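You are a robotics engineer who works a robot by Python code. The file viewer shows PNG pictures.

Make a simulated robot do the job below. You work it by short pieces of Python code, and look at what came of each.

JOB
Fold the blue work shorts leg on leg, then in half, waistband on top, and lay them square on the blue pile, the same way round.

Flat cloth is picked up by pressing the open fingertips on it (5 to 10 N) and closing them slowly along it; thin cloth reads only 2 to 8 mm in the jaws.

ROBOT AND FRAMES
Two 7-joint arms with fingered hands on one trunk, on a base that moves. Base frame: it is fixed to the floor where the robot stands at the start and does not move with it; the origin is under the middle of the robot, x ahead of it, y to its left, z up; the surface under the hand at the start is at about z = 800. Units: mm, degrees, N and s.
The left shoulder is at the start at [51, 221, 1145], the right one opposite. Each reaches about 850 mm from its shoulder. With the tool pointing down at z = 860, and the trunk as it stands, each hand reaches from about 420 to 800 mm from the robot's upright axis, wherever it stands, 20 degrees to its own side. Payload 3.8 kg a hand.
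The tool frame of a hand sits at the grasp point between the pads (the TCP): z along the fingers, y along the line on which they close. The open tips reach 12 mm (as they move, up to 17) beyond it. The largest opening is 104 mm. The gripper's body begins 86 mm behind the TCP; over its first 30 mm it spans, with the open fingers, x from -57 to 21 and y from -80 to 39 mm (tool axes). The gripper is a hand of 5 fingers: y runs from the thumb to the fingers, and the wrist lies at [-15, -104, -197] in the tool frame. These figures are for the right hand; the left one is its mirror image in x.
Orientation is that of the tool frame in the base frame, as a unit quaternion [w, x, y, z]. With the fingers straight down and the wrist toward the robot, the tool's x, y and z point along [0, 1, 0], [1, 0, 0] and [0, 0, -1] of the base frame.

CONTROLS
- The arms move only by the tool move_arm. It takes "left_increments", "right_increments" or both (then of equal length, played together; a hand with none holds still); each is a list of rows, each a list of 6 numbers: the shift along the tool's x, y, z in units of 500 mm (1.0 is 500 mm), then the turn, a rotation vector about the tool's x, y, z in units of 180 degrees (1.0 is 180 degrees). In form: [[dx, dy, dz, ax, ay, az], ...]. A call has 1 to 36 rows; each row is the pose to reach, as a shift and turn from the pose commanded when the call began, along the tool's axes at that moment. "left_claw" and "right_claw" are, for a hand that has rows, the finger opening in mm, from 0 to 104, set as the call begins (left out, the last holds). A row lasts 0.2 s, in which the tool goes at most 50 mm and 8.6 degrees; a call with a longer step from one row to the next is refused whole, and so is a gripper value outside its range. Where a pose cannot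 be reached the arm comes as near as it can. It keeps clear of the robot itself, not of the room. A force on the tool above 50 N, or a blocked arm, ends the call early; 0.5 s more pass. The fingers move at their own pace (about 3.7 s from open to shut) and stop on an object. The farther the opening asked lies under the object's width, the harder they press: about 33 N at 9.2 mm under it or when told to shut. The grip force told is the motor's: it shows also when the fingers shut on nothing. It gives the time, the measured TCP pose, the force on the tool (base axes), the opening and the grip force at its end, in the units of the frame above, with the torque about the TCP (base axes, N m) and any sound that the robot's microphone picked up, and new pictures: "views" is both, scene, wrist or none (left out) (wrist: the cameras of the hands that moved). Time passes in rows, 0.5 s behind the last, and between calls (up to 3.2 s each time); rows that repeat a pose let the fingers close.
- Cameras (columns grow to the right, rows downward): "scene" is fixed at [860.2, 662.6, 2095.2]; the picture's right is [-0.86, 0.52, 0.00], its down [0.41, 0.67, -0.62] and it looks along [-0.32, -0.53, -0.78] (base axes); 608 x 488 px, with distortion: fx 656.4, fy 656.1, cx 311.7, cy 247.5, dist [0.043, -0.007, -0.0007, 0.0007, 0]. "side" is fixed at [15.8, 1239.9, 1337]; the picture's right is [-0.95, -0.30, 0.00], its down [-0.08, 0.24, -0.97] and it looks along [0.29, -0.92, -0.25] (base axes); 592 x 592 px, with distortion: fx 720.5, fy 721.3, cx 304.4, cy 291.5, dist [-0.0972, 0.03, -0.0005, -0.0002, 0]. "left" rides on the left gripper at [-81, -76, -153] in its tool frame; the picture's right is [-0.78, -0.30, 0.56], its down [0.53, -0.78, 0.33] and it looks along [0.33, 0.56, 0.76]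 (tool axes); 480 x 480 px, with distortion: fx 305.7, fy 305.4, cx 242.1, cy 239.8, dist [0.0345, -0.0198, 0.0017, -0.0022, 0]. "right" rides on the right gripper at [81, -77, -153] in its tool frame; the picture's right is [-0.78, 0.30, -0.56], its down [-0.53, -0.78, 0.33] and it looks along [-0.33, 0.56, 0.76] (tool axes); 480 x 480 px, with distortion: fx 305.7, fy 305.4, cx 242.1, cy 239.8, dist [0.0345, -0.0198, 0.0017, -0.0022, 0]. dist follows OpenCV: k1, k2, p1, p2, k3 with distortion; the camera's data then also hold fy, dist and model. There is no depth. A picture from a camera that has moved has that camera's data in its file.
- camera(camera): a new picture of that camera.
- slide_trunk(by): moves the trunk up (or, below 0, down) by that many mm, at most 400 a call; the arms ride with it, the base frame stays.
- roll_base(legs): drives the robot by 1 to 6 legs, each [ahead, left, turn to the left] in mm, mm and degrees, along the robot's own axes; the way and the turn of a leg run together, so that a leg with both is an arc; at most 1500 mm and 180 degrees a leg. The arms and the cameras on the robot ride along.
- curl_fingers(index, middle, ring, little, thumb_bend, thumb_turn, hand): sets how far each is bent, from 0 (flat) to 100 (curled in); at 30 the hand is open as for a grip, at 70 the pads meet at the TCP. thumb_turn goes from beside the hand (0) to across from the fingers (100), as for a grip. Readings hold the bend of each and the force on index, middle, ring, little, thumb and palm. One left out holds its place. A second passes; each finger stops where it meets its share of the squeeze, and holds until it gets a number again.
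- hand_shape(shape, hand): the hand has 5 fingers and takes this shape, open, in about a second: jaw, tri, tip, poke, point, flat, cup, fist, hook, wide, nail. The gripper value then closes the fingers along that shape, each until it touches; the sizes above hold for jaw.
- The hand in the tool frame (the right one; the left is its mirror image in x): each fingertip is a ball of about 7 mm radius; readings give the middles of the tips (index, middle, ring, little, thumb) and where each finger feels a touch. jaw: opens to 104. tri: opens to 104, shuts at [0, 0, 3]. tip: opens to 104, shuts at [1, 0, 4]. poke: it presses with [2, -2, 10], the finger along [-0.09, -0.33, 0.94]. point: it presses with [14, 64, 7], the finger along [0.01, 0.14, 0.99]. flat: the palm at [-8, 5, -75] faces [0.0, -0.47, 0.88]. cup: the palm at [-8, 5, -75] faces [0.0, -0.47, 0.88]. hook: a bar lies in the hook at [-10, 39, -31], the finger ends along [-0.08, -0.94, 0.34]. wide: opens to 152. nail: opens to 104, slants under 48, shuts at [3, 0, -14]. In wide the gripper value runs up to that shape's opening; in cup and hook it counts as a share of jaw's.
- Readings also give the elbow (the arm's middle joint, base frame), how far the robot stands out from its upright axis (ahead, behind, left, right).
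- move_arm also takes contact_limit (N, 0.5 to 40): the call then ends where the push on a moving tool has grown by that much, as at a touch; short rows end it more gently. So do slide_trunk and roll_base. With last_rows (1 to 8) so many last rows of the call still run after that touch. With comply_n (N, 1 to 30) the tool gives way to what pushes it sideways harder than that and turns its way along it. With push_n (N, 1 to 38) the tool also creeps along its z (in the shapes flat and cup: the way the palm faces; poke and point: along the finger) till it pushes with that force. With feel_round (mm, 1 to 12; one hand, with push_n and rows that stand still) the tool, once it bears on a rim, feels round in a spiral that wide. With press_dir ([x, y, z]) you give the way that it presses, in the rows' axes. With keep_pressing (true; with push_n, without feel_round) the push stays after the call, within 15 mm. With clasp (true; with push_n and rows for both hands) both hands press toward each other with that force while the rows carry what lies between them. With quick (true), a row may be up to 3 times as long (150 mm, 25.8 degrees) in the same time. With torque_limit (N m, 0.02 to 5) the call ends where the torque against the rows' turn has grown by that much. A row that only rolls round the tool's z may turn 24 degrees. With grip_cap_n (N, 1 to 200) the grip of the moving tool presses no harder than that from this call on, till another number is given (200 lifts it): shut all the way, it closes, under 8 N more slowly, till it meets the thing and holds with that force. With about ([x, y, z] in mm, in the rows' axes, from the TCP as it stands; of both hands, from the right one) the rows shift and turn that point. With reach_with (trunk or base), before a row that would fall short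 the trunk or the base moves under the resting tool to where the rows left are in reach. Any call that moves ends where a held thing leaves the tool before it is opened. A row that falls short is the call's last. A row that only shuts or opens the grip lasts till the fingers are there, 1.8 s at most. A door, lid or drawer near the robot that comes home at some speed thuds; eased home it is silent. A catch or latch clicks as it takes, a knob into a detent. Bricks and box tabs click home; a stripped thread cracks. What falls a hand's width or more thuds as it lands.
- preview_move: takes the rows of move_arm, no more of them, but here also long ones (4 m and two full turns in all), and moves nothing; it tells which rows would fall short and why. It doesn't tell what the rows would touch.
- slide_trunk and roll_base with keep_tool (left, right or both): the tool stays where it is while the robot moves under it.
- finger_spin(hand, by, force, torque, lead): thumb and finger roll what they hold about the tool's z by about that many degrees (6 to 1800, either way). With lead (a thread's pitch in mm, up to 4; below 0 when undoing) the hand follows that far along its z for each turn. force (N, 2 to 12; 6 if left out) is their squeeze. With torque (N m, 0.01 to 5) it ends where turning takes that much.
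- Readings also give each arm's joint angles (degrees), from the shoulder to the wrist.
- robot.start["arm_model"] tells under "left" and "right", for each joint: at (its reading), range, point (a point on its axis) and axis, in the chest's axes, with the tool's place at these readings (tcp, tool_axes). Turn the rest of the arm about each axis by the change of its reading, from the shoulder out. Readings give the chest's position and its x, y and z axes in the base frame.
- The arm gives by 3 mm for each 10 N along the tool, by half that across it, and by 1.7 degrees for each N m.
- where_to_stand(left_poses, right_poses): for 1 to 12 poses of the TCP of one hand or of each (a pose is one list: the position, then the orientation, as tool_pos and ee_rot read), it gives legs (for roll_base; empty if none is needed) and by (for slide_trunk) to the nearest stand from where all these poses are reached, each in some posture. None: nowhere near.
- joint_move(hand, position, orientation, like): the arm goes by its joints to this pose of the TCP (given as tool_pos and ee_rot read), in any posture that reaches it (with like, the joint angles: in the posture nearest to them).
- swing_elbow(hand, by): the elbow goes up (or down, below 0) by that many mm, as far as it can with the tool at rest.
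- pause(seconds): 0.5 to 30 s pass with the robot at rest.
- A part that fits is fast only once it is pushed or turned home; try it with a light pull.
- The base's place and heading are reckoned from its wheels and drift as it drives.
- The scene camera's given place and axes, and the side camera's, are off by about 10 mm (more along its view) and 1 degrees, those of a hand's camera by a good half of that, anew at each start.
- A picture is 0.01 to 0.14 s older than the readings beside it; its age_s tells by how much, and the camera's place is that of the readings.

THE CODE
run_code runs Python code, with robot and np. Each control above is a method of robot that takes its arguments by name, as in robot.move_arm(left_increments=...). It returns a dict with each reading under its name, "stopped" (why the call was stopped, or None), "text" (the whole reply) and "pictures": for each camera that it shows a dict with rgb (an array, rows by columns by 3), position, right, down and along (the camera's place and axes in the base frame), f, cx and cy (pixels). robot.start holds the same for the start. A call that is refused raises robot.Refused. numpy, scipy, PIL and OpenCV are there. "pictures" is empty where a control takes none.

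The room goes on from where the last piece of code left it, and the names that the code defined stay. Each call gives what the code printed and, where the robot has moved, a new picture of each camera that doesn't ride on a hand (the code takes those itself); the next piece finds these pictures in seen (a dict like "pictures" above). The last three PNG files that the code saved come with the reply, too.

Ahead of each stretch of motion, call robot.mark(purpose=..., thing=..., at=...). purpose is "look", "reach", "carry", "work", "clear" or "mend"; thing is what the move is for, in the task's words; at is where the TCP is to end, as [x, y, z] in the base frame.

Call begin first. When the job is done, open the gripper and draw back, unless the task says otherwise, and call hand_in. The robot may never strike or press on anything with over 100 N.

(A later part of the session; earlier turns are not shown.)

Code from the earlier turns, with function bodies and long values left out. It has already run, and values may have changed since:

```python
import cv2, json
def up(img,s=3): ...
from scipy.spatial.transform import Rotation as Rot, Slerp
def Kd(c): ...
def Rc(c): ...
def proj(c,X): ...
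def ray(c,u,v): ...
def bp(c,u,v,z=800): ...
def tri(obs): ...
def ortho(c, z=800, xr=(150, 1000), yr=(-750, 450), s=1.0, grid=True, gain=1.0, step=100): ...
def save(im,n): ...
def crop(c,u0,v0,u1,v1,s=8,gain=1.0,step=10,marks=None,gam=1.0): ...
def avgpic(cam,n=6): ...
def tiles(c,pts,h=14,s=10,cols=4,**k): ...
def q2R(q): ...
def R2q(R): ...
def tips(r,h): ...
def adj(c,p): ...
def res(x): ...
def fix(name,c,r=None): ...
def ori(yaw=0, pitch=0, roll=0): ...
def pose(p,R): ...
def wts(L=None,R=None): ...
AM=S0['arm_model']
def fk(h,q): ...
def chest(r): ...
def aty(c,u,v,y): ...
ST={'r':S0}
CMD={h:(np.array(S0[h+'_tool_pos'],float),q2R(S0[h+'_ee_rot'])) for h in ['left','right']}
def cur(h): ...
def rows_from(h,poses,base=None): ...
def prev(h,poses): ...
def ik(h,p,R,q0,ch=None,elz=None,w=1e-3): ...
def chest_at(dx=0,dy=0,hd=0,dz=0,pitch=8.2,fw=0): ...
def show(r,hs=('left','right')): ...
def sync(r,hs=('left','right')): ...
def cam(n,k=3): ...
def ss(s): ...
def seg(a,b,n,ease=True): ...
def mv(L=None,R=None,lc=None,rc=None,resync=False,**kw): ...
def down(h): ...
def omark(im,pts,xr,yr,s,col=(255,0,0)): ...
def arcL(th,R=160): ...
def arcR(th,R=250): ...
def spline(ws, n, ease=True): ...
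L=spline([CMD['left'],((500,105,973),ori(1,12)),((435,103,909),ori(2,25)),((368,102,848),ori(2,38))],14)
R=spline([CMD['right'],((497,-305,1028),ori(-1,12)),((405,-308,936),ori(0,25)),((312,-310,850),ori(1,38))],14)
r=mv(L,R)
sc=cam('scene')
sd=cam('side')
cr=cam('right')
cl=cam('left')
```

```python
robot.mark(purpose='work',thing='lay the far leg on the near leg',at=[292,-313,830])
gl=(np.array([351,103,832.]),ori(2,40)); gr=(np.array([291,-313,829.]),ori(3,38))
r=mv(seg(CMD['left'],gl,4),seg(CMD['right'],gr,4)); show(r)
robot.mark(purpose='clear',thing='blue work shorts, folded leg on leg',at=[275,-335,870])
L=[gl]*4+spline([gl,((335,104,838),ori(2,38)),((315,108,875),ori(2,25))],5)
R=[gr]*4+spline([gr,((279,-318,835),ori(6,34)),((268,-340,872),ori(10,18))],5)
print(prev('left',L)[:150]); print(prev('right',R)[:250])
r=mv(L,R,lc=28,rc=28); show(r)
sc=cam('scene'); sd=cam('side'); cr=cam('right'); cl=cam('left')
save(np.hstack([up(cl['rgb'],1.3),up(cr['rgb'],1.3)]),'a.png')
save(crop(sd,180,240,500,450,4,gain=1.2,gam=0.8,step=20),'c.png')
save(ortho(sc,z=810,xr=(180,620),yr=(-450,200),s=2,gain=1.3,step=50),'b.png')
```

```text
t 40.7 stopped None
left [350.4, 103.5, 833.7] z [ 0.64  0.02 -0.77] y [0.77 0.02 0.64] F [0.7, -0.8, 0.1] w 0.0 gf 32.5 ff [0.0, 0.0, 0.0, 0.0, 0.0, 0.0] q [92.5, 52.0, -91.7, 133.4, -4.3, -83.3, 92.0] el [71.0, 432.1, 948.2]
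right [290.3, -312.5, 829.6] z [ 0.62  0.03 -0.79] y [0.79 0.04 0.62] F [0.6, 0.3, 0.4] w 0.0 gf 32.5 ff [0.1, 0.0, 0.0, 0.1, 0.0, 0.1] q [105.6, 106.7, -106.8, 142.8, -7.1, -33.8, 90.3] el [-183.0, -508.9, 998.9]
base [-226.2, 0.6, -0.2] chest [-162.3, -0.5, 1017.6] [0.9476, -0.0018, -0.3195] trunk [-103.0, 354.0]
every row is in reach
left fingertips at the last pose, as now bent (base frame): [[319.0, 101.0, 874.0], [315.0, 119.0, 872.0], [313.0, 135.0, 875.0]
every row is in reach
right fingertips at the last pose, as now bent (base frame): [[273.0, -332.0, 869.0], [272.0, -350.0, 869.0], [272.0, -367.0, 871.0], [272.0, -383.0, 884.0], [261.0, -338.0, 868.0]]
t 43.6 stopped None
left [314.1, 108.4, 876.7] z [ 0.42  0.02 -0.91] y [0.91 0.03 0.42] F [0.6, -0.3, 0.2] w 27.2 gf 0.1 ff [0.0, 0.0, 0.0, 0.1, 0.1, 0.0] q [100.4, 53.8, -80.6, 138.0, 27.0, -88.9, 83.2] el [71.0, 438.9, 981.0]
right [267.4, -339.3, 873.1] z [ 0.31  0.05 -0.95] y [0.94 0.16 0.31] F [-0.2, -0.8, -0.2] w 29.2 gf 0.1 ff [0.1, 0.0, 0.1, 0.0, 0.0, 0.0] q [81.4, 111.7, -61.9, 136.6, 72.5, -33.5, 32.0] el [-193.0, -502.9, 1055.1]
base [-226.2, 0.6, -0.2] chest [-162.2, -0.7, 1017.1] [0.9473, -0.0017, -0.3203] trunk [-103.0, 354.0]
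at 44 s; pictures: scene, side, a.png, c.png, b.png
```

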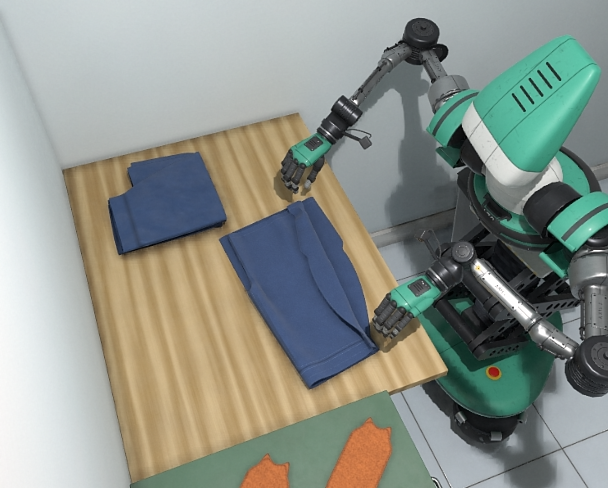

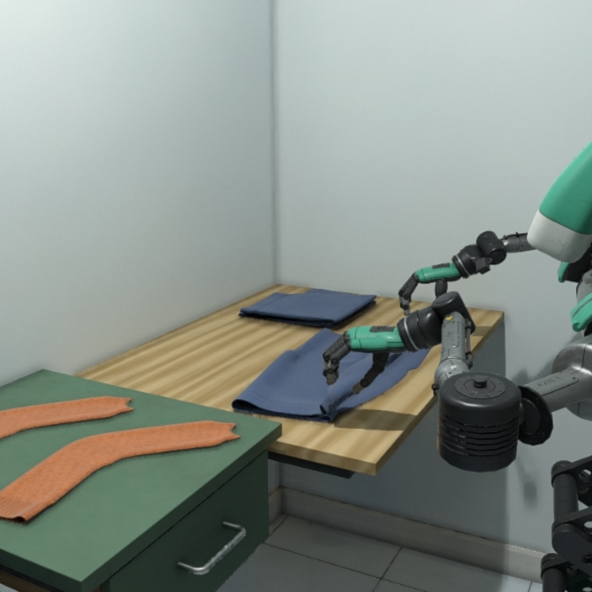

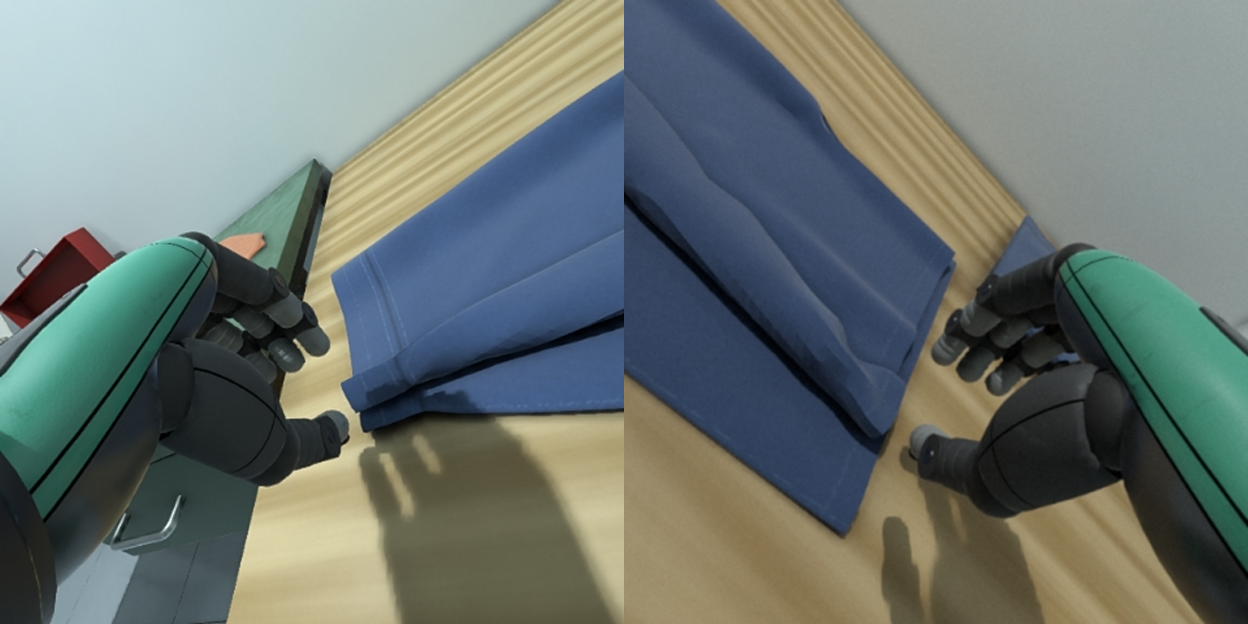

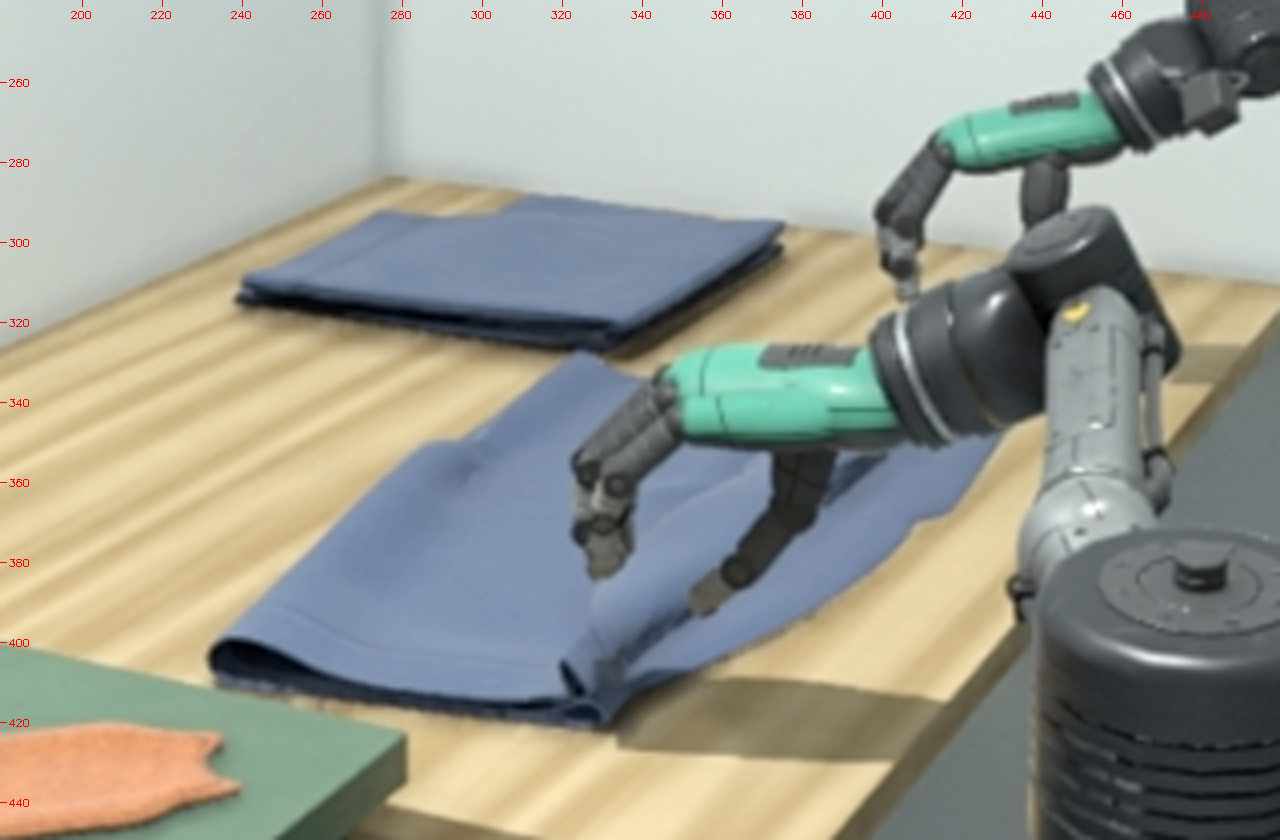

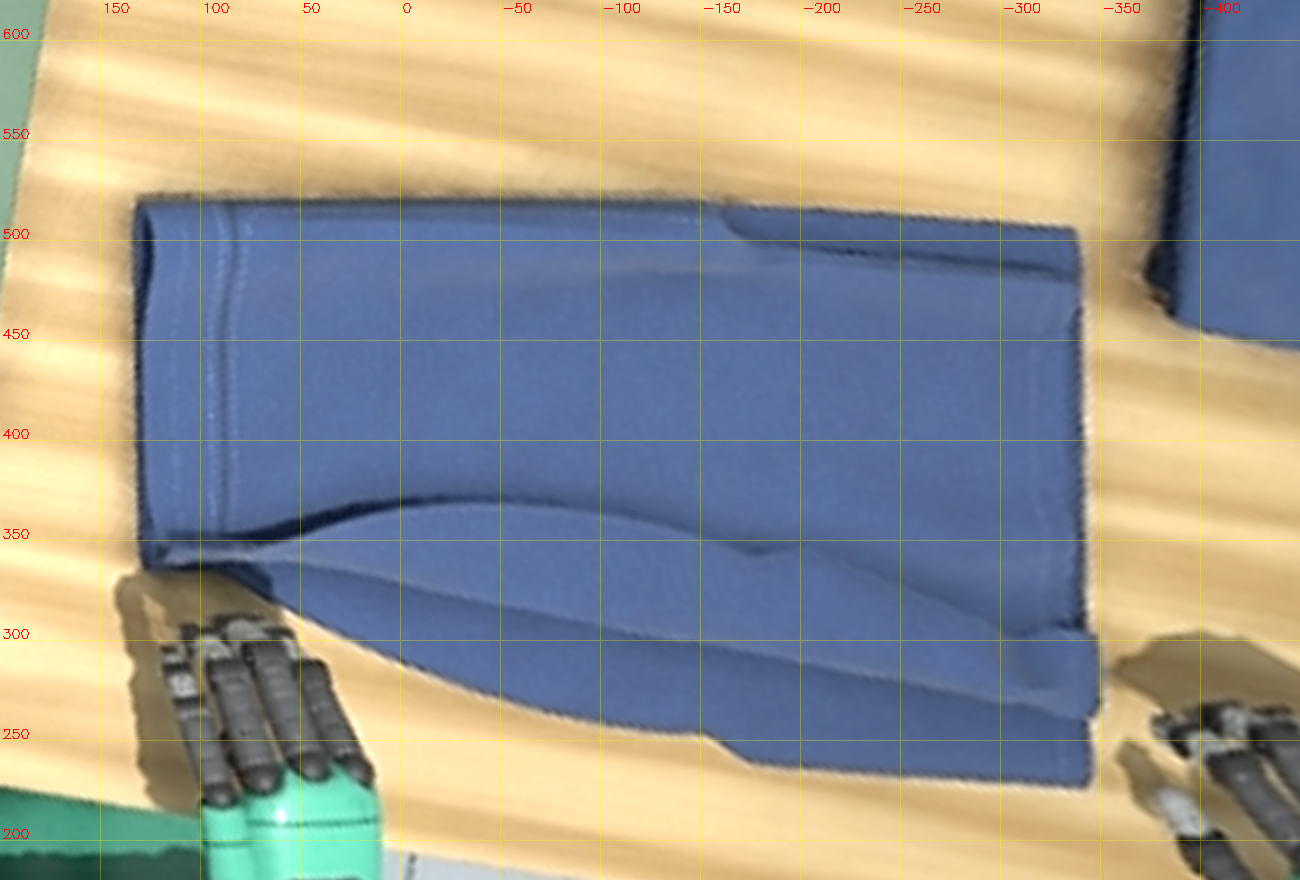

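```python
def edgeplot(c,u0,v0,u1,v1,s,curves,**k):
    return crop(c,u0,v0,u1,v1,s,marks=np.vstack([proj(c,C) for C in curves]),**k)
# flap edge as seen in the scene camera, put at several heights and drawn into the left camera
E=[(352,60),(365,25),(371,-20),(370,-60),(364,-105),(352,-150),(346,-200),(335,-240),(310,-300),(305,-335)]
uv=proj(sc,[(x,y,810) for x,y in E])
im=crop(cl,240,100,480,360,4,gain=1.3,gam=0.8,step=20); im2=crop(cr,0,40,260,360,3,gain=1.6,gam=0.8,step=20)
for z,col in [(812,(255,0,0)),(822,(0,255,0)),(832,(255,255,0))]:
    Q=np.array([bp(sc,u,v,z) for u,v in uv])
    for u,v in proj(cl,Q): cv2.circle(im,(int((u-240+.5)*4),int((v-100+.5)*4)),3,col,-1)
    for u,v in proj(cr,Q): cv2.circle(im2,(int((u+.5)*3),int((v-40+.5)*3)),3,col,-1)
    print(z,Q[:,:2].round(0).tolist())
save(im,'a.png'); save(im2,'b.png')
```

```text
812 [[353.0, 61.0], [366.0, 26.0], [372.0, -19.0], [371.0, -59.0], [365.0, -104.0], [353.0, -149.0], [347.0, -199.0], [336.0, -239.0], [311.0, -299.0], [306.0, -333.0]]
822 [[357.0, 66.0], [370.0, 31.0], [375.0, -14.0], [374.0, -53.0], [369.0, -98.0], [357.0, -142.0], [351.0, -192.0], [340.0, -232.0], [315.0, -291.0], [310.0, -326.0]]
832 [[361.0, 70.0], [373.0, 36.0], [379.0, -8.0], [378.0, -48.0], [372.0, -92.0], [361.0, -136.0], [355.0, -185.0], [344.0, -225.0], [319.0, -284.0], [314.0, -318.0]]
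at 44 s; pictures: a.png, b.png
```

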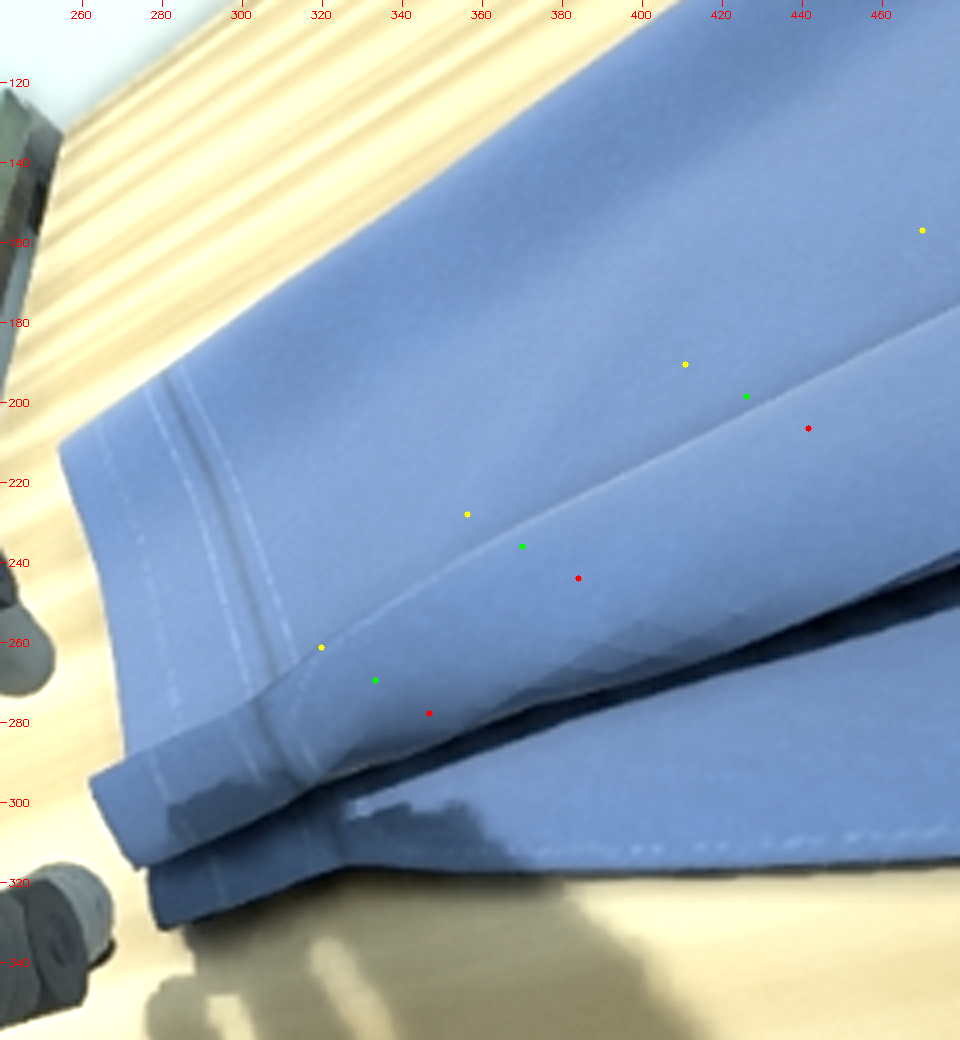

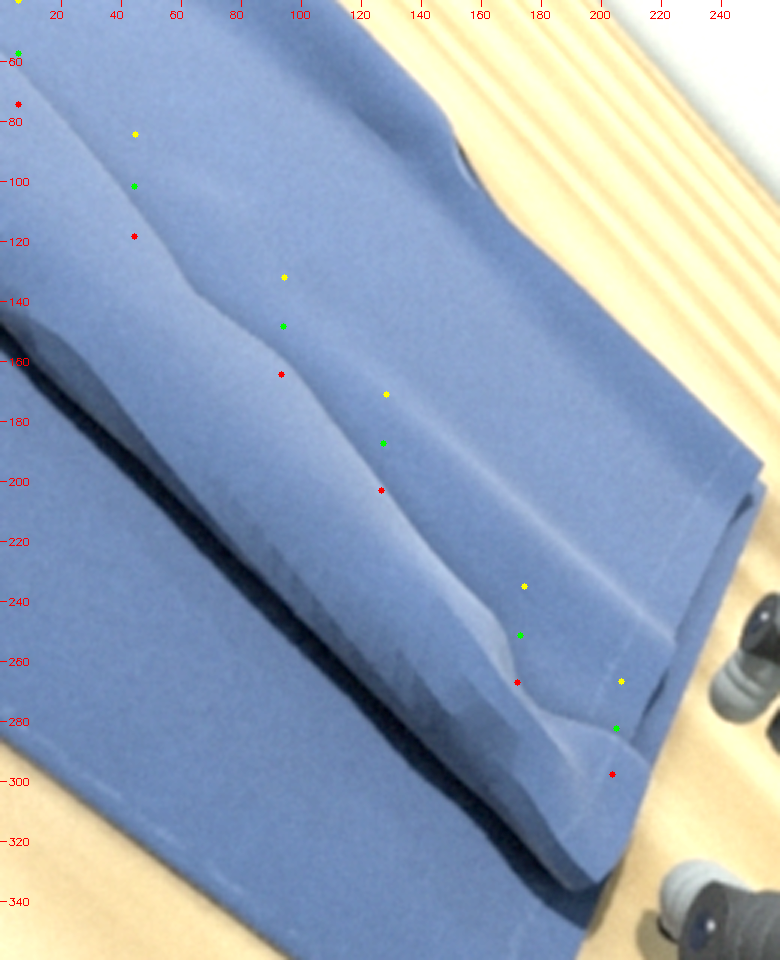

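```python
Rb=ori(-3,-10); off=Rb@np.array([0,47.5,4.5])   # fingertip line at an opening of 80
def ft(x,y,z): return (np.array([x,y,z],float)-off,Rb)
A=spline([CMD['left'],ft(385,30,862),ft(399,5,840),ft(397,2,817)],11)
B=spline([ft(397,2,817),ft(365,-12,816.5),ft(325,-42,818),ft(295,-70,824),ft(272,-90,842)],10)
print(prev('left',A+B)[:300])
robot.mark(purpose='mend',thing='turned-back hip edge of the blue work shorts',at=[float(v) for v in B[-1][0].round(0)])
r=mv(A+B,None,lc=80); show(r,['left'])
sc=cam('scene'); sd=cam('side'); cr=cam('right'); cl=cam('left')
save(np.hstack([up(cl['rgb'],1.3),up(cr['rgb'],1.3)]),'a.png')
save(crop(sd,180,240,500,450,4,gain=1.2,gam=0.8,step=20),'c.png')
save(ortho(sc,z=810,xr=(180,620),yr=(-450,200),s=2,gain=1.3,step=50),'b.png')
```

```text
every row is in reach
left fingertips at the last pose, as now bent (base frame): [[245.0, -94.0, 848.0], [245.0, -77.0, 848.0], [248.0, -61.0, 852.0], [253.0, -47.0, 864.0], [203.0, -86.0, 857.0]]
t 48.2 stopped None
left [225.1, -86.9, 856.0] z [-0.17  0.01 -0.99] y [ 0.98 -0.05 -0.17] F [0.4, 0.2, 0.3] w 82.0 gf 0.0 ff [0.0, 0.1, 0.1, 0.0, 0.1, 0.0] q [107.4, 12.3, -78.4, 109.2, 64.9, -102.0, 88.4] el [167.1, 254.0, 1004.0]
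base [-226.2, 0.6, -0.2] chest [-162.1, -0.7, 1017.2] [0.9474, -0.0017, -0.3202] trunk [-103.0, 354.0]
at 48 s; pictures: scene, side, a.png, c.png, b.png
```

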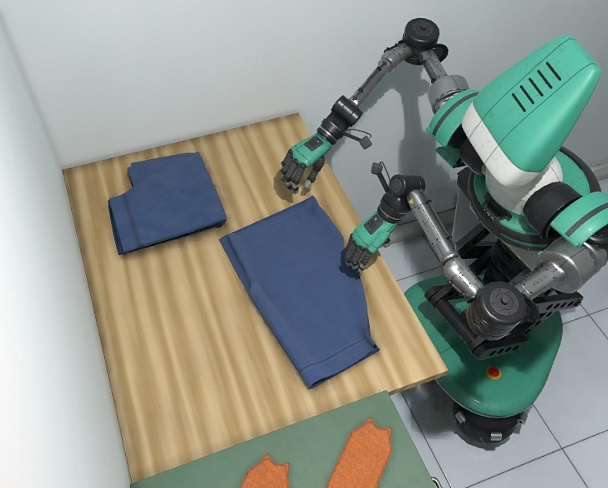

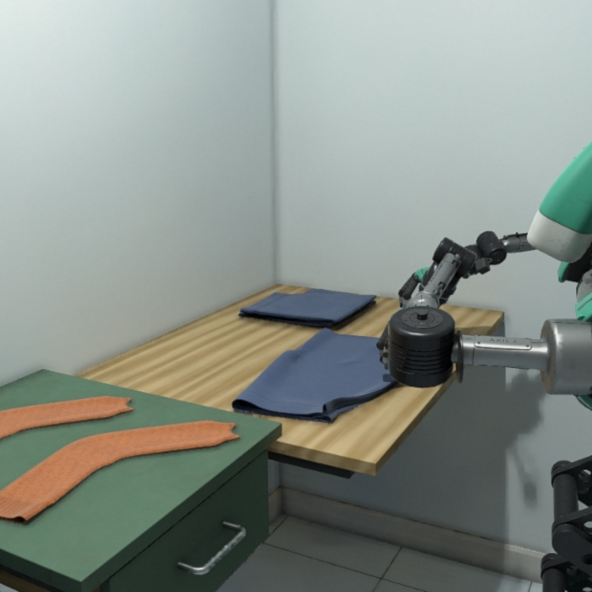

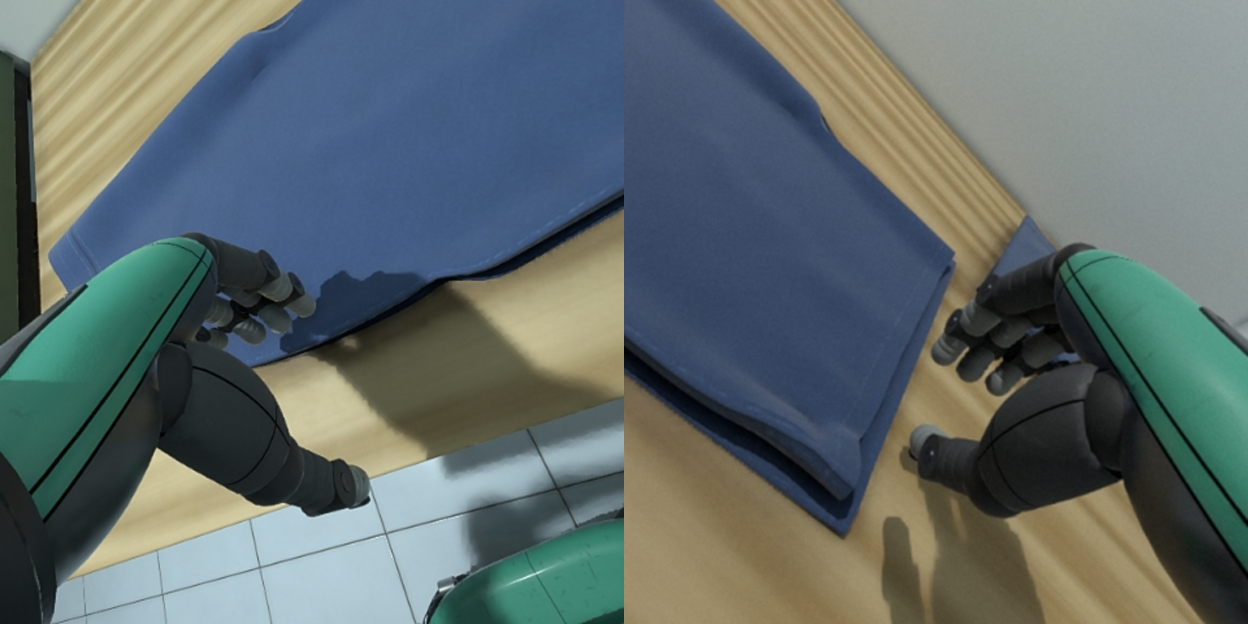

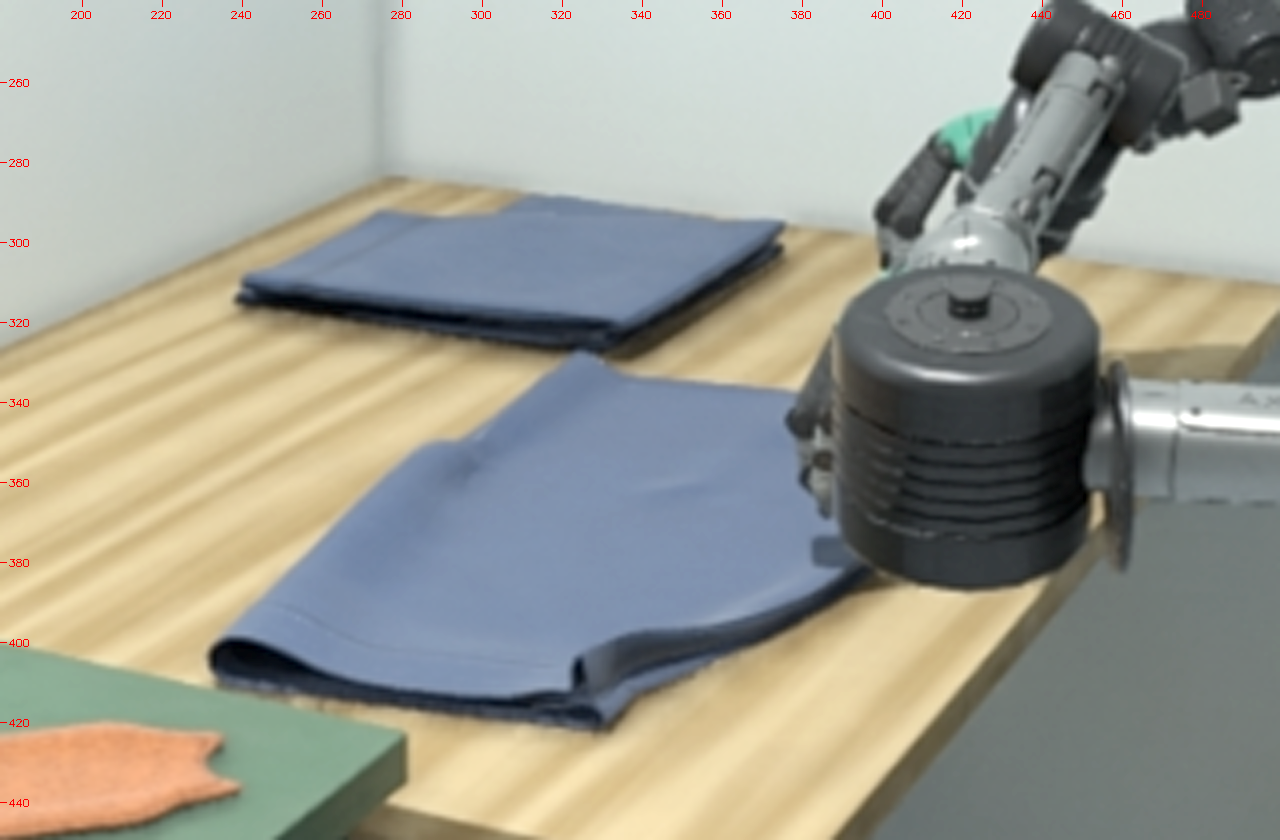

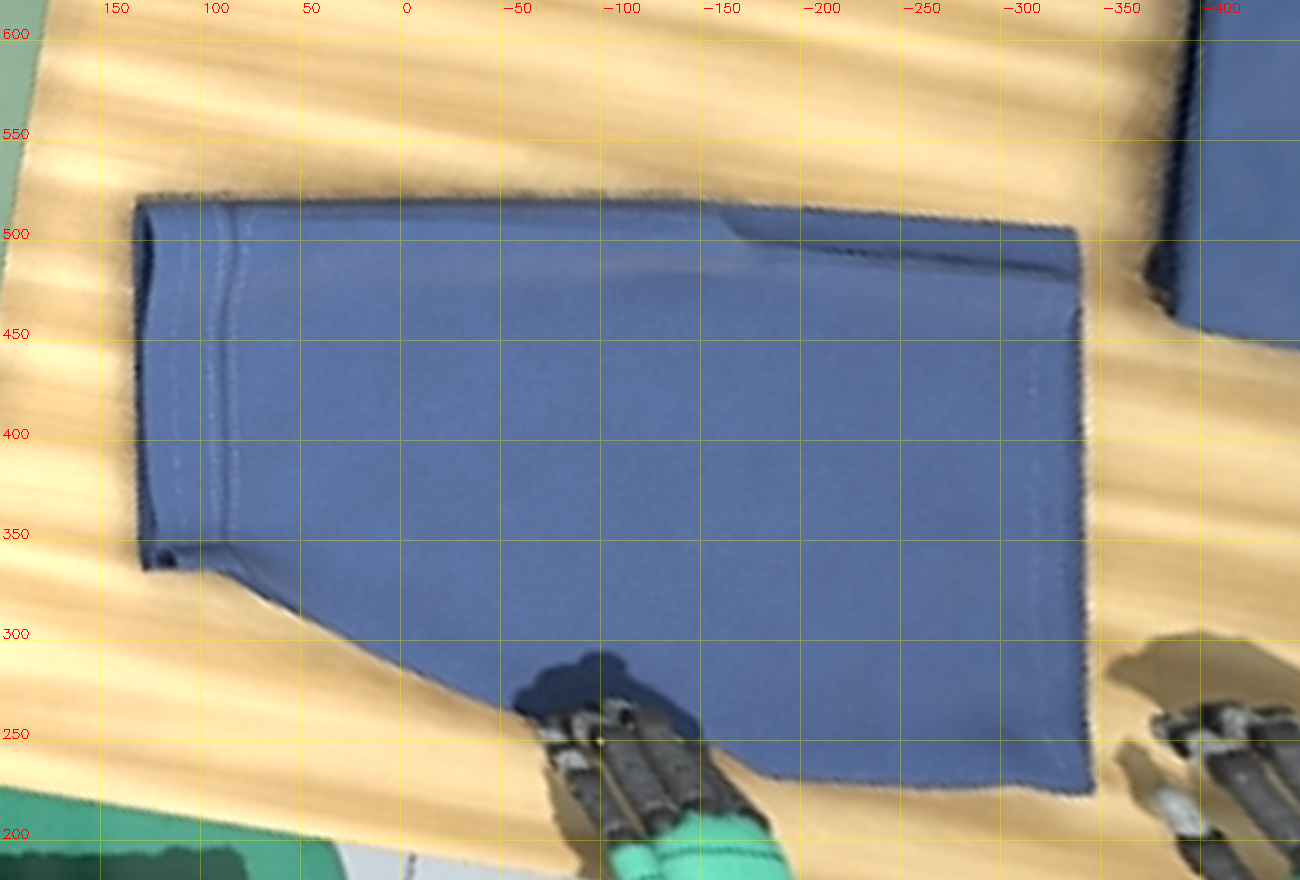

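```python
def simpath(h,q0,poses,ch,W=None,sub=2):
    cp,cR=ch; q=np.array(q0,float); lo,hi=np.array(AM[h]['range']).T; out=[]
    W=np.ones(7) if W is None else np.array(W,float)
    for p,R in poses:
        pl=cR.T@(np.asarray(p,float)-cp); Rl=cR.T@R
        for it in range(60):
            pp,RR,pts,ax=fk(h,q)
            e=np.r_[pl-pp,300*Rot.from_matrix(Rl@RR.T).as_rotvec()]
            if np.linalg.norm(e)<0.3: break
            if np.linalg.norm(e)>15: e=e*15/np.linalg.norm(e)
            J=np.vstack([np.cross(ax,pp-pts).T,300*ax.T]); w=W.copy()
            for k in range(3):
                dq=np.degrees(w*(J.T@np.linalg.solve((J*w)@J.T+25*np.eye(6),e)))
                bad=((q+dq>hi-1)&(dq>0))|((q+dq<lo+1)&(dq<0))
                if not bad.any(): break
                w[bad]=0
            q=np.clip(q+dq,lo+1,hi-1)
        pp,RR,pts,ax=fk(h,q)
        out.append((q.copy(),np.linalg.norm(pl-pp),cp+cR@pts[3],cp+cR@pts[5]))
    return out
ch=chest(ST['r'])
Rt=spline([((529,-303.6,1052),ori(-2,10)),((497,-305,1028),ori(-1,12)),((405,-308,936),ori(0,25)),((312,-310,850),ori(1,38))],14)
o=simpath('right',[128.3,40.3,-83.3,59.0,76.0,-70.3,21.9],Rt,ch); print(o[-1][0].round(0),o[-1][2].round(0),'real [107,102,-103,141,1,-38,86] [-159,-513,999]')
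Lt=spline([((534,106,993),ori(1,10)),((500,105,973),ori(1,12)),((435,103,909),ori(2,25)),((368,102,848),ori(2,38))],14)
o=simpath('left',[117.1,22.7,-74.4,64.6,57.7,-75.3,42.0],Lt,ch); print(o[-1][0].round(0),o[-1][2].round(0),'real [96,51,-89,131,3,-82,89] [78,428,959]')
o=simpath('left',[100.4,53.8,-80.6,138.0,27.0,-88.9,83.2],A+B,ch); print(o[-1][0].round(0),o[-1][2].round(0),'real [107,12,-78,109,65,-102,88] [167,254,1004]')
def fold2(X,yaw,p0,p1):
    ws=[((X,112,816),p0),((X,60,873),p0*0.7),((X+1,-50,981),0),((X+2,-108,1028),0),((X+2,-148,1012),p1*0.15),((X+3,-240,922),p1*0.55),((X+4,-331,833),p1)]
    return [(np.array(p,float),ori(yaw,pt)) for p,pt in ws]
def wallR(p): return (p[1]+781)*0.9866+(p[0]-761)*0.163   # distance from the right wall
for st in [(-60,0,-8),(-90,-50,0),(-70,-30,-5),(-110,-80,0)]:
    ch=chest_at(st[0],st[1],st[2],dz=-132,pitch=18.5,fw=52)
    print('stand',st)
    for h,X,yaw,p0,p1,q0 in [('left',358,-85,10,-12,[100,50,-80,130,0,-80,30]),('right',497,85,-6,35,[110,20,-80,60,0,-60,110])]:
        ws=fold2(X,yaw,p0,p1)
        for elz in [1020,1090]:
            q,e,el,wr=ik(h,*ws[0],q0,ch=ch,elz=elz)
            o=simpath(h,q,spline(ws,16),ch)
            print(' ',h,q.round(0),round(e,1),el.round(0),'| maxerr',round(max(a[1] for a in o),1),'mid',o[8][0].round(0),'end',o[-1][0].round(0),o[-1][2].round(0),'minz',round(min(a[2][2] for a in o)),'wall',round(min(wallR(a[2]) for a in o)))
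```

```text
[ 106.  102. -102.  141.    2.  -38.   86.] [-158. -513. 1000.] real [107,102,-103,141,1,-38,86] [-159,-513,999]
[ 96.  51. -90. 130.   2. -82.  90.] [ 79. 427. 959.] real [96,51,-89,131,3,-82,89] [78,428,959]
[ 105.   12.  -77.  109.   63. -103.   88.] [168. 252. 993.] real [107,12,-78,109,65,-102,88] [167,254,1004]
stand (-60, 0, -8)
  left [ 85.  91. -70. 135. 119. -50. -45.] 0.0 [ 137.  491. 1006.] | maxerr 0.2 mid [121.  22. -69. 101. 103. -78.   7.] end [113. -17. -87.  62.  92. -68.   2.] [ 324.   56. 1027.] minz 995 wall 755
  left [ 16. 107.  -5. 135. 137. -38. -58.] 0.0 [ 143.  478. 1087.] | maxerr 189.6 mid [-38. 146.  88. 104. 118. -58.   5.] end [-49. 146.  76. 121.  97. -36.  12.] [ 330.  310. 1096.] minz 1077 wall 1004
  right [111.  -2. -90.  63. 108. -64. -31.] 0.0 [ 303. -232. 1018.] | maxerr 0.2 mid [118.  37. -73.  75. 125. -85. -47.] end [ 88.  51. -65.  56. 147. -91. -91.] [ 175. -468.  945.] minz 945 wall 207
  right [ 127.   -6. -114.   63.  139.  -51.  -41.] 0.0 [ 292. -216. 1085.] | maxerr 0.2 mid [ 138.   37. -105.   75.  148.  -75.  -58.] end [101.  52. -91.  55. 163. -88. -98.] [ 178. -472.  981.] minz 981 wall 203
stand (-90, -50, 0)
  left [ 120.   78. -105.  121.  128.  -54.  -56.] 0.0 [ 101.  450. 1017.] | maxerr 0.3 mid [142.  22. -94.  94. 130. -62. -14.] end [ 128.  -21. -106.   59.  123.  -56.  -12.] [ 261.   39. 1086.] minz 1023 wall 728
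  left [ 157.   70. -146.  121.  142.  -46.  -66.] 0.1 [ 106.  440. 1075.] | maxerr 0.2 mid [ 164.   15. -120.   94.  161.  -51.  -33.] end [ 130.  -22. -108.   58.  126.  -55.  -13.] [ 258.   37. 1091.] minz 1089 wall 725
  right [111.  -2. -91.  55. 108. -64. -31.] 0.0 [ 302. -232. 1017.] | maxerr 0.2 mid [119.  41. -75.  76. 124. -82. -44.] end [ 86.  61. -67.  64. 151. -83. -90.] [ 170. -512.  952.] minz 952 wall 167
  right [ 127.   -6. -120.   55.  145.  -52.  -42.] 0.0 [ 289. -214. 1083.] | maxerr 0.2 mid [ 144.   40. -113.   76.  151.  -71.  -56.] end [100.  62. -90.  64. 163. -80. -96.] [ 173. -515.  983.] minz 983 wall 165
stand (-70, -30, -5)
  left [ 123.   88. -107.  130.  123.  -53.  -51.] 0.0 [ 115.  468. 1007.] | maxerr 0.2 mid [143.  26. -94. 100. 126. -61.  -6.] end [ 129.  -17. -106.   65.  119.  -55.   -4.] [ 297.   49. 1093.] minz 1013 wall 743
  left [ 161.   86. -146.  130.  125.  -51.  -52.] 0.4 [ 116.  467. 1018.] | maxerr 0.2 mid [ 164.   21. -116.  100.  152.  -50.  -22.] end [ 141.  -21. -120.   65.  143.  -47.  -13.] [ 269.   32. 1133.] minz 1036 wall 722
  right [111.  -4. -90.  58. 108. -64. -31.] 0.0 [ 304. -233. 1018.] | maxerr 0.2 mid [118.  37. -73.  76. 124. -83. -45.] end [ 86.  55. -65.  62. 148. -86. -89.] [ 171. -498.  945.] minz 945 wall 180
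  right [ 127.   -8. -117.   58.  142.  -51.  -41.] 0.0 [ 291. -216. 1084.] | maxerr 0.2 mid [ 141.   37. -109.   76.  150.  -72.  -57.] end [101.  57. -91.  62. 163. -82. -96.] [ 174. -502.  982.] minz 982 wall 177
stand (-110, -80, 0)
  left [ 120.   78. -105.  115.  131.  -58.  -62.] 0.0 [  80.  421. 1016.] | maxerr 0.3 mid [142.  26. -95.  93. 131. -64. -18.] end [ 128.  -16. -107.   63.  123.  -56.  -14.] [ 252.   35. 1090.] minz 1022 wall 722
  left [ 156.   71. -146.  115.  145.  -51.  -72.] 0.1 [  85.  411. 1072.] | maxerr 0.3 mid [ 164.   19. -122.   93.  162.  -53.  -37.] end [ 142.  -22. -125.   63.  154.  -47.  -27.] [ 219.   10. 1136.] minz 1084 wall 692
  right [110. -14. -90.  34. 111. -67. -40.] 0.0 [ 267. -200. 1015.] | maxerr 0.2 mid [120.  34. -76.  69. 123. -82. -44.] end [ 86.  56. -66.  63. 148. -81. -88.] [ 169. -527.  946.] minz 946 wall 153
  right [ 125.  -20. -132.   35.  163.  -57.  -51.] 0.2 [ 253. -182. 1063.] | maxerr 0.2 mid [ 148.   30. -124.   69.  163.  -68.  -62.] end [101.  57. -91.  62. 163. -78. -95.] [ 173. -531.  982.] minz 982 wall 150
at 48 s; pictures: none, as the robot has not moved
```

```python
def ride(pose_,b0,b1):
    R0=Rot.from_euler('z',b0[2],degrees=True).as_matrix(); R1=Rot.from_euler('z',b1[2],degrees=True).as_matrix()
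    p,R=pose_; return (R1@R0.T@(np.asarray(p,float)-[b0[0],b0[1],0])+[b1[0],b1[1],0],R1@R0.T@R)
def summ(tag,o,ids=(-1,)):
    print(tag,'maxerr',round(max(a[1] for a in o),1),'minz',round(min(a[2][2] for a in o)),'wall',round(min(wallR(a[2]) for a in o)),[(o[i][0].round(0).astype(int).tolist(),o[i][2].round(0).astype(int).tolist()) for i in ids])
rr=ST['r']; b0=rr['robot x, y, heading']
for st in [(-60,0,-8),(-70,-20,-6)]:
    ch=chest_at(st[0],st[1],st[2],dz=-132,pitch=18.5,fw=52)
    l0=ride(cur('left'),b0,st); r0=ride(cur('right'),b0,st); print(st,l0[0].round(0),r0[0].round(0))
    La=spline([l0,((362,0,890),ori(-50,0)),((358,108,870),ori(-86,10)),((358,112,835),ori(-88,10))],16)
    Ra=spline([r0,((470,-200,920),ori(45,5)),((497,90,880),ori(85,-5)),((497,112,835),ori(88,-6))],16)
    ol=simpath('left',rr['left_joint angles'],La,ch); orr=simpath('right',rr['right_joint angles'],Ra,ch)
    summ('L appr',ol,(7,-1)); summ('R appr',orr,(7,-1))
    ol=simpath('left',ol[-1][0],spline(fold2(358,-88,10,-12),16),ch); orr=simpath('right',orr[-1][0],spline(fold2(497,88,-6,35),16),ch)
    summ('L fold',ol,(7,-1)); summ('R fold',orr,(7,-1))
```

```text
(-60, 0, -8) [ 375. -148.  856.] [ 383. -404.  873.]
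L appr maxerr 0.1 minz 989 wall 915 [([100, 55, -64, 139, 77, -79, 42], [290, 400, 991]), ([82, 90, -62, 134, 123, -55, -46], [143, 490, 1006])]
R appr maxerr 0.2 minz 972 wall 126 [([95, 46, -57, 106, 89, -75, -3], [199, -454, 972]), ([101, -5, -71, 61, 90, -77, -33], [301, -219, 976])]
L fold maxerr 0.2 minz 986 wall 753 [([118, 29, -62, 105, 106, -81, 3], [348, 284, 1062]), ([111, -17, -85, 61, 91, -70, -2], [323, 55, 1019])]
R fold maxerr 0.3 minz 909 wall 236 [([111, 22, -53, 69, 107, -99, -41], [273, -359, 1034]), ([78, 42, -37, 51, 126, -101, -86], [193, -441, 909])]
(-70, -20, -6) [ 370. -153.  856.] [ 387. -408.  873.]
L appr maxerr 0.1 minz 989 wall 907 [([100, 55, -64, 137, 78, -77, 39], [264, 394, 990]), ([81, 87, -61, 129, 124, -58, -50], [127, 474, 1000])]
R appr maxerr 0.2 minz 972 wall 109 [([96, 45, -57, 106, 87, -75, -1], [208, -463, 972]), ([101, -7, -70, 56, 89, -77, -34], [298, -217, 979])]
L fold maxerr 0.2 minz 984 wall 750 [([117, 29, -62, 104, 107, -82, -1], [328, 280, 1060]), ([111, -16, -85, 62, 91, -70, -4], [314, 53, 1019])]
R fold maxerr 0.2 minz 904 wall 222 [([111, 22, -53, 68, 105, -98, -40], [276, -365, 1035]), ([76, 43, -36, 55, 126, -99, -84], [189, -457, 904])]
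at 48 s; pictures: none, as the robot has not moved
```

```python
robot.mark(purpose='reach',thing='waistband of the blue work shorts',at=[497,114,840])
r=robot.roll_base(legs=[[166,4,-8]]); sync(r); show(r)
l0=cur('left'); r0=cur('right')
La=spline([l0,((362,0,890),ori(-50,0)),((358,108,870),ori(-86,10)),((358,114,842),ori(-88,10))],17)
Ra=spline([r0,((470,-200,920),ori(45,5)),((497,90,880),ori(85,-5)),((497,114,842),ori(88,-6))],17)
def steps(h,Pp):
    a=[CMD[h]]+list(Pp); return round(max(np.linalg.norm(a[i+1][0]-a[i][0]) for i in range(len(Pp))),1),round(max(np.degrees(Rot.from_matrix(a[i][1].T@a[i+1][1]).magnitude()) for i in range(len(Pp))),1)
print(steps('left',La),steps('right',Ra))
print(robot.preview_move(left_increments=rows_from('left',La),right_increments=rows_from('right',Ra))['text'])
```

```text
t 50.4 stopped None
left [371.7, -158.4, 856.6] z [-0.17  0.04 -0.99] y [ 0.97 -0.19 -0.17] F [-0.2, -0.1, 0.3] w 82.0 gf 0.0 ff [0.0, 0.0, 0.1, 0.0, 0.0, 0.1] q [107.4, 12.2, -78.3, 109.1, 65.0, -102.0, 88.3] el [363.9, 187.0, 1003.9]
right [377.9, -414.4, 873.4] z [ 0.31  0.01 -0.95] y [0.95 0.03 0.31] F [-0.9, -0.7, -0.1] w 29.2 gf 0.0 ff [0.0, 0.0, 0.0, 0.1, 0.0, 0.0] q [81.4, 111.6, -62.1, 136.6, 72.3, -33.4, 32.1] el [-101.0, -509.8, 1054.9]
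base [-59.3, -9.0, -8.3] chest [0.5, -17.5, 1017.3] [0.9378, -0.137, -0.3189] trunk [-103.0, 354.0]
(np.float64(23.9), np.float64(7.0)) (np.float64(46.5), np.float64(7.6))
every row is in reach
left fingertips at the last pose, as now bent (base frame): [[354.0, 66.0, 845.0], [371.0, 67.0, 845.0], [387.0, 67.0, 848.0], [402.0, 71.0, 863.0], [357.0, 160.0, 830.0]]
right fingertips at the last pose, as now bent (base frame): [[493.0, 134.0, 834.0], [510.0, 134.0, 834.0], [527.0, 134.0, 838.0], [542.0, 136.0, 850.0], [497.0, 92.0, 840.0]]
at 50 s; pictures: scene, side
```

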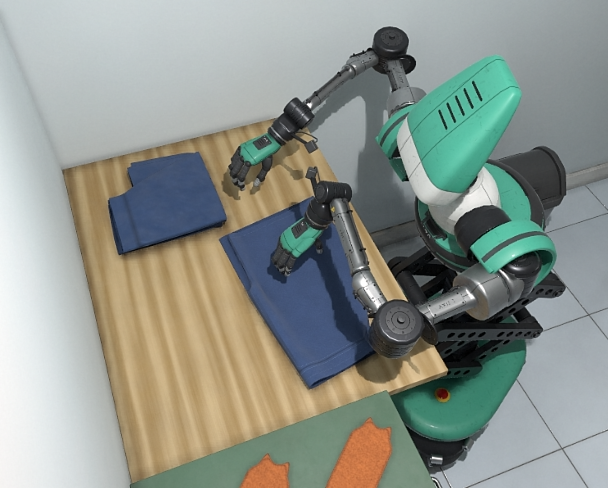

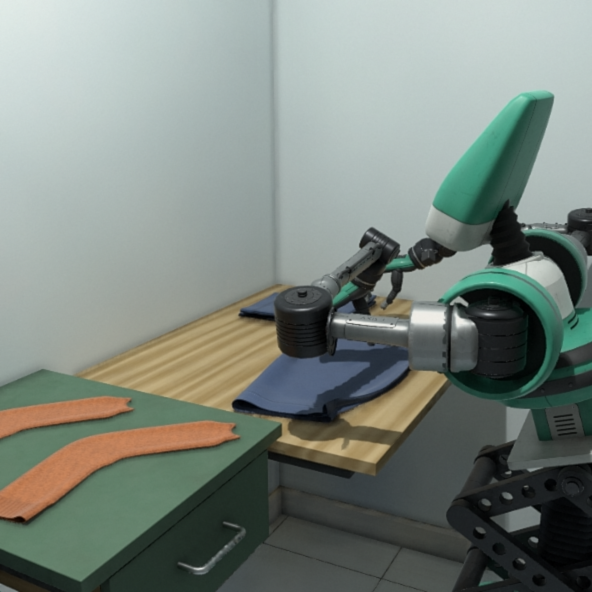

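```python
r=mv(La,Ra,lc=40,rc=40); show(r)
sc=cam('scene'); sd=cam('side'); cr=cam('right'); cl=cam('left')
Tl=tips(r,'left'); Tr=tips(r,'right'); print(Tl.round(0),Tr.round(0))
save(np.hstack([up(cl['rgb'],1.3),up(cr['rgb'],1.3)]),'a.png')
xr,yr=(290,560),(20,200)
A=omark(ortho(cl,z=808,xr=xr,yr=yr,s=3,gain=1.5,step=20),Tl,xr,yr,3); B=omark(ortho(cr,z=808,xr=xr,yr=yr,s=3,gain=1.6,step=20),Tr,xr,yr,3)
save(np.hstack([A,B]),'b.png')
save(np.vstack([crop(sd,210,340,370,430,6,gain=1.2,gam=0.8,marks=proj(sd,np.vstack([Tl,Tr]))),crop(sc,260,300,420,410,6,gain=1.2,gam=0.8,marks=proj(sc,np.vstack([Tl,Tr])))]),'c.png')
```

```text
t 54.8 stopped None
left [359.1, 114.1, 841.4] z [ 0.01 -0.18 -0.98] y [ 0.03 -0.98  0.18] F [0.2, 0.1, 0.2] w 39.2 gf 0.2 ff [0.1, 0.0, 0.0, 0.1, 0.0, 0.0] q [82.0, 91.8, -61.1, 132.8, 125.7, -56.0, -48.9] el [134.1, 481.9, 1010.0]
right [497.2, 113.8, 841.1] z [-0.01 -0.11 -0.99] y [ 0.03  0.99 -0.11] F [-1.1, -4.2, 1.1] w 39.6 gf 0.1 ff [0.1, 0.0, 0.0, 0.1, 0.0, 0.0] q [106.7, -7.3, -78.0, 56.8, 98.8, -73.4, -34.3] el [298.9, -218.0, 1000.9]
base [-59.3, -8.9, -8.3] chest [1.7, -17.5, 1016.9] [0.9375, -0.1367, -0.3201] trunk [-103.0, 354.0]
[[354.  87. 843.]
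 [371.  87. 843.]
 [387.  87. 845.]
 [402.  88. 859.]
 [358. 141. 834.]] [[492. 141. 834.]
 [509. 139. 834.]
 [526. 140. 838.]
 [541. 142. 849.]
 [496.  85. 841.]]
at 55 s; pictures: scene, side, a.png, b.png, c.png
```

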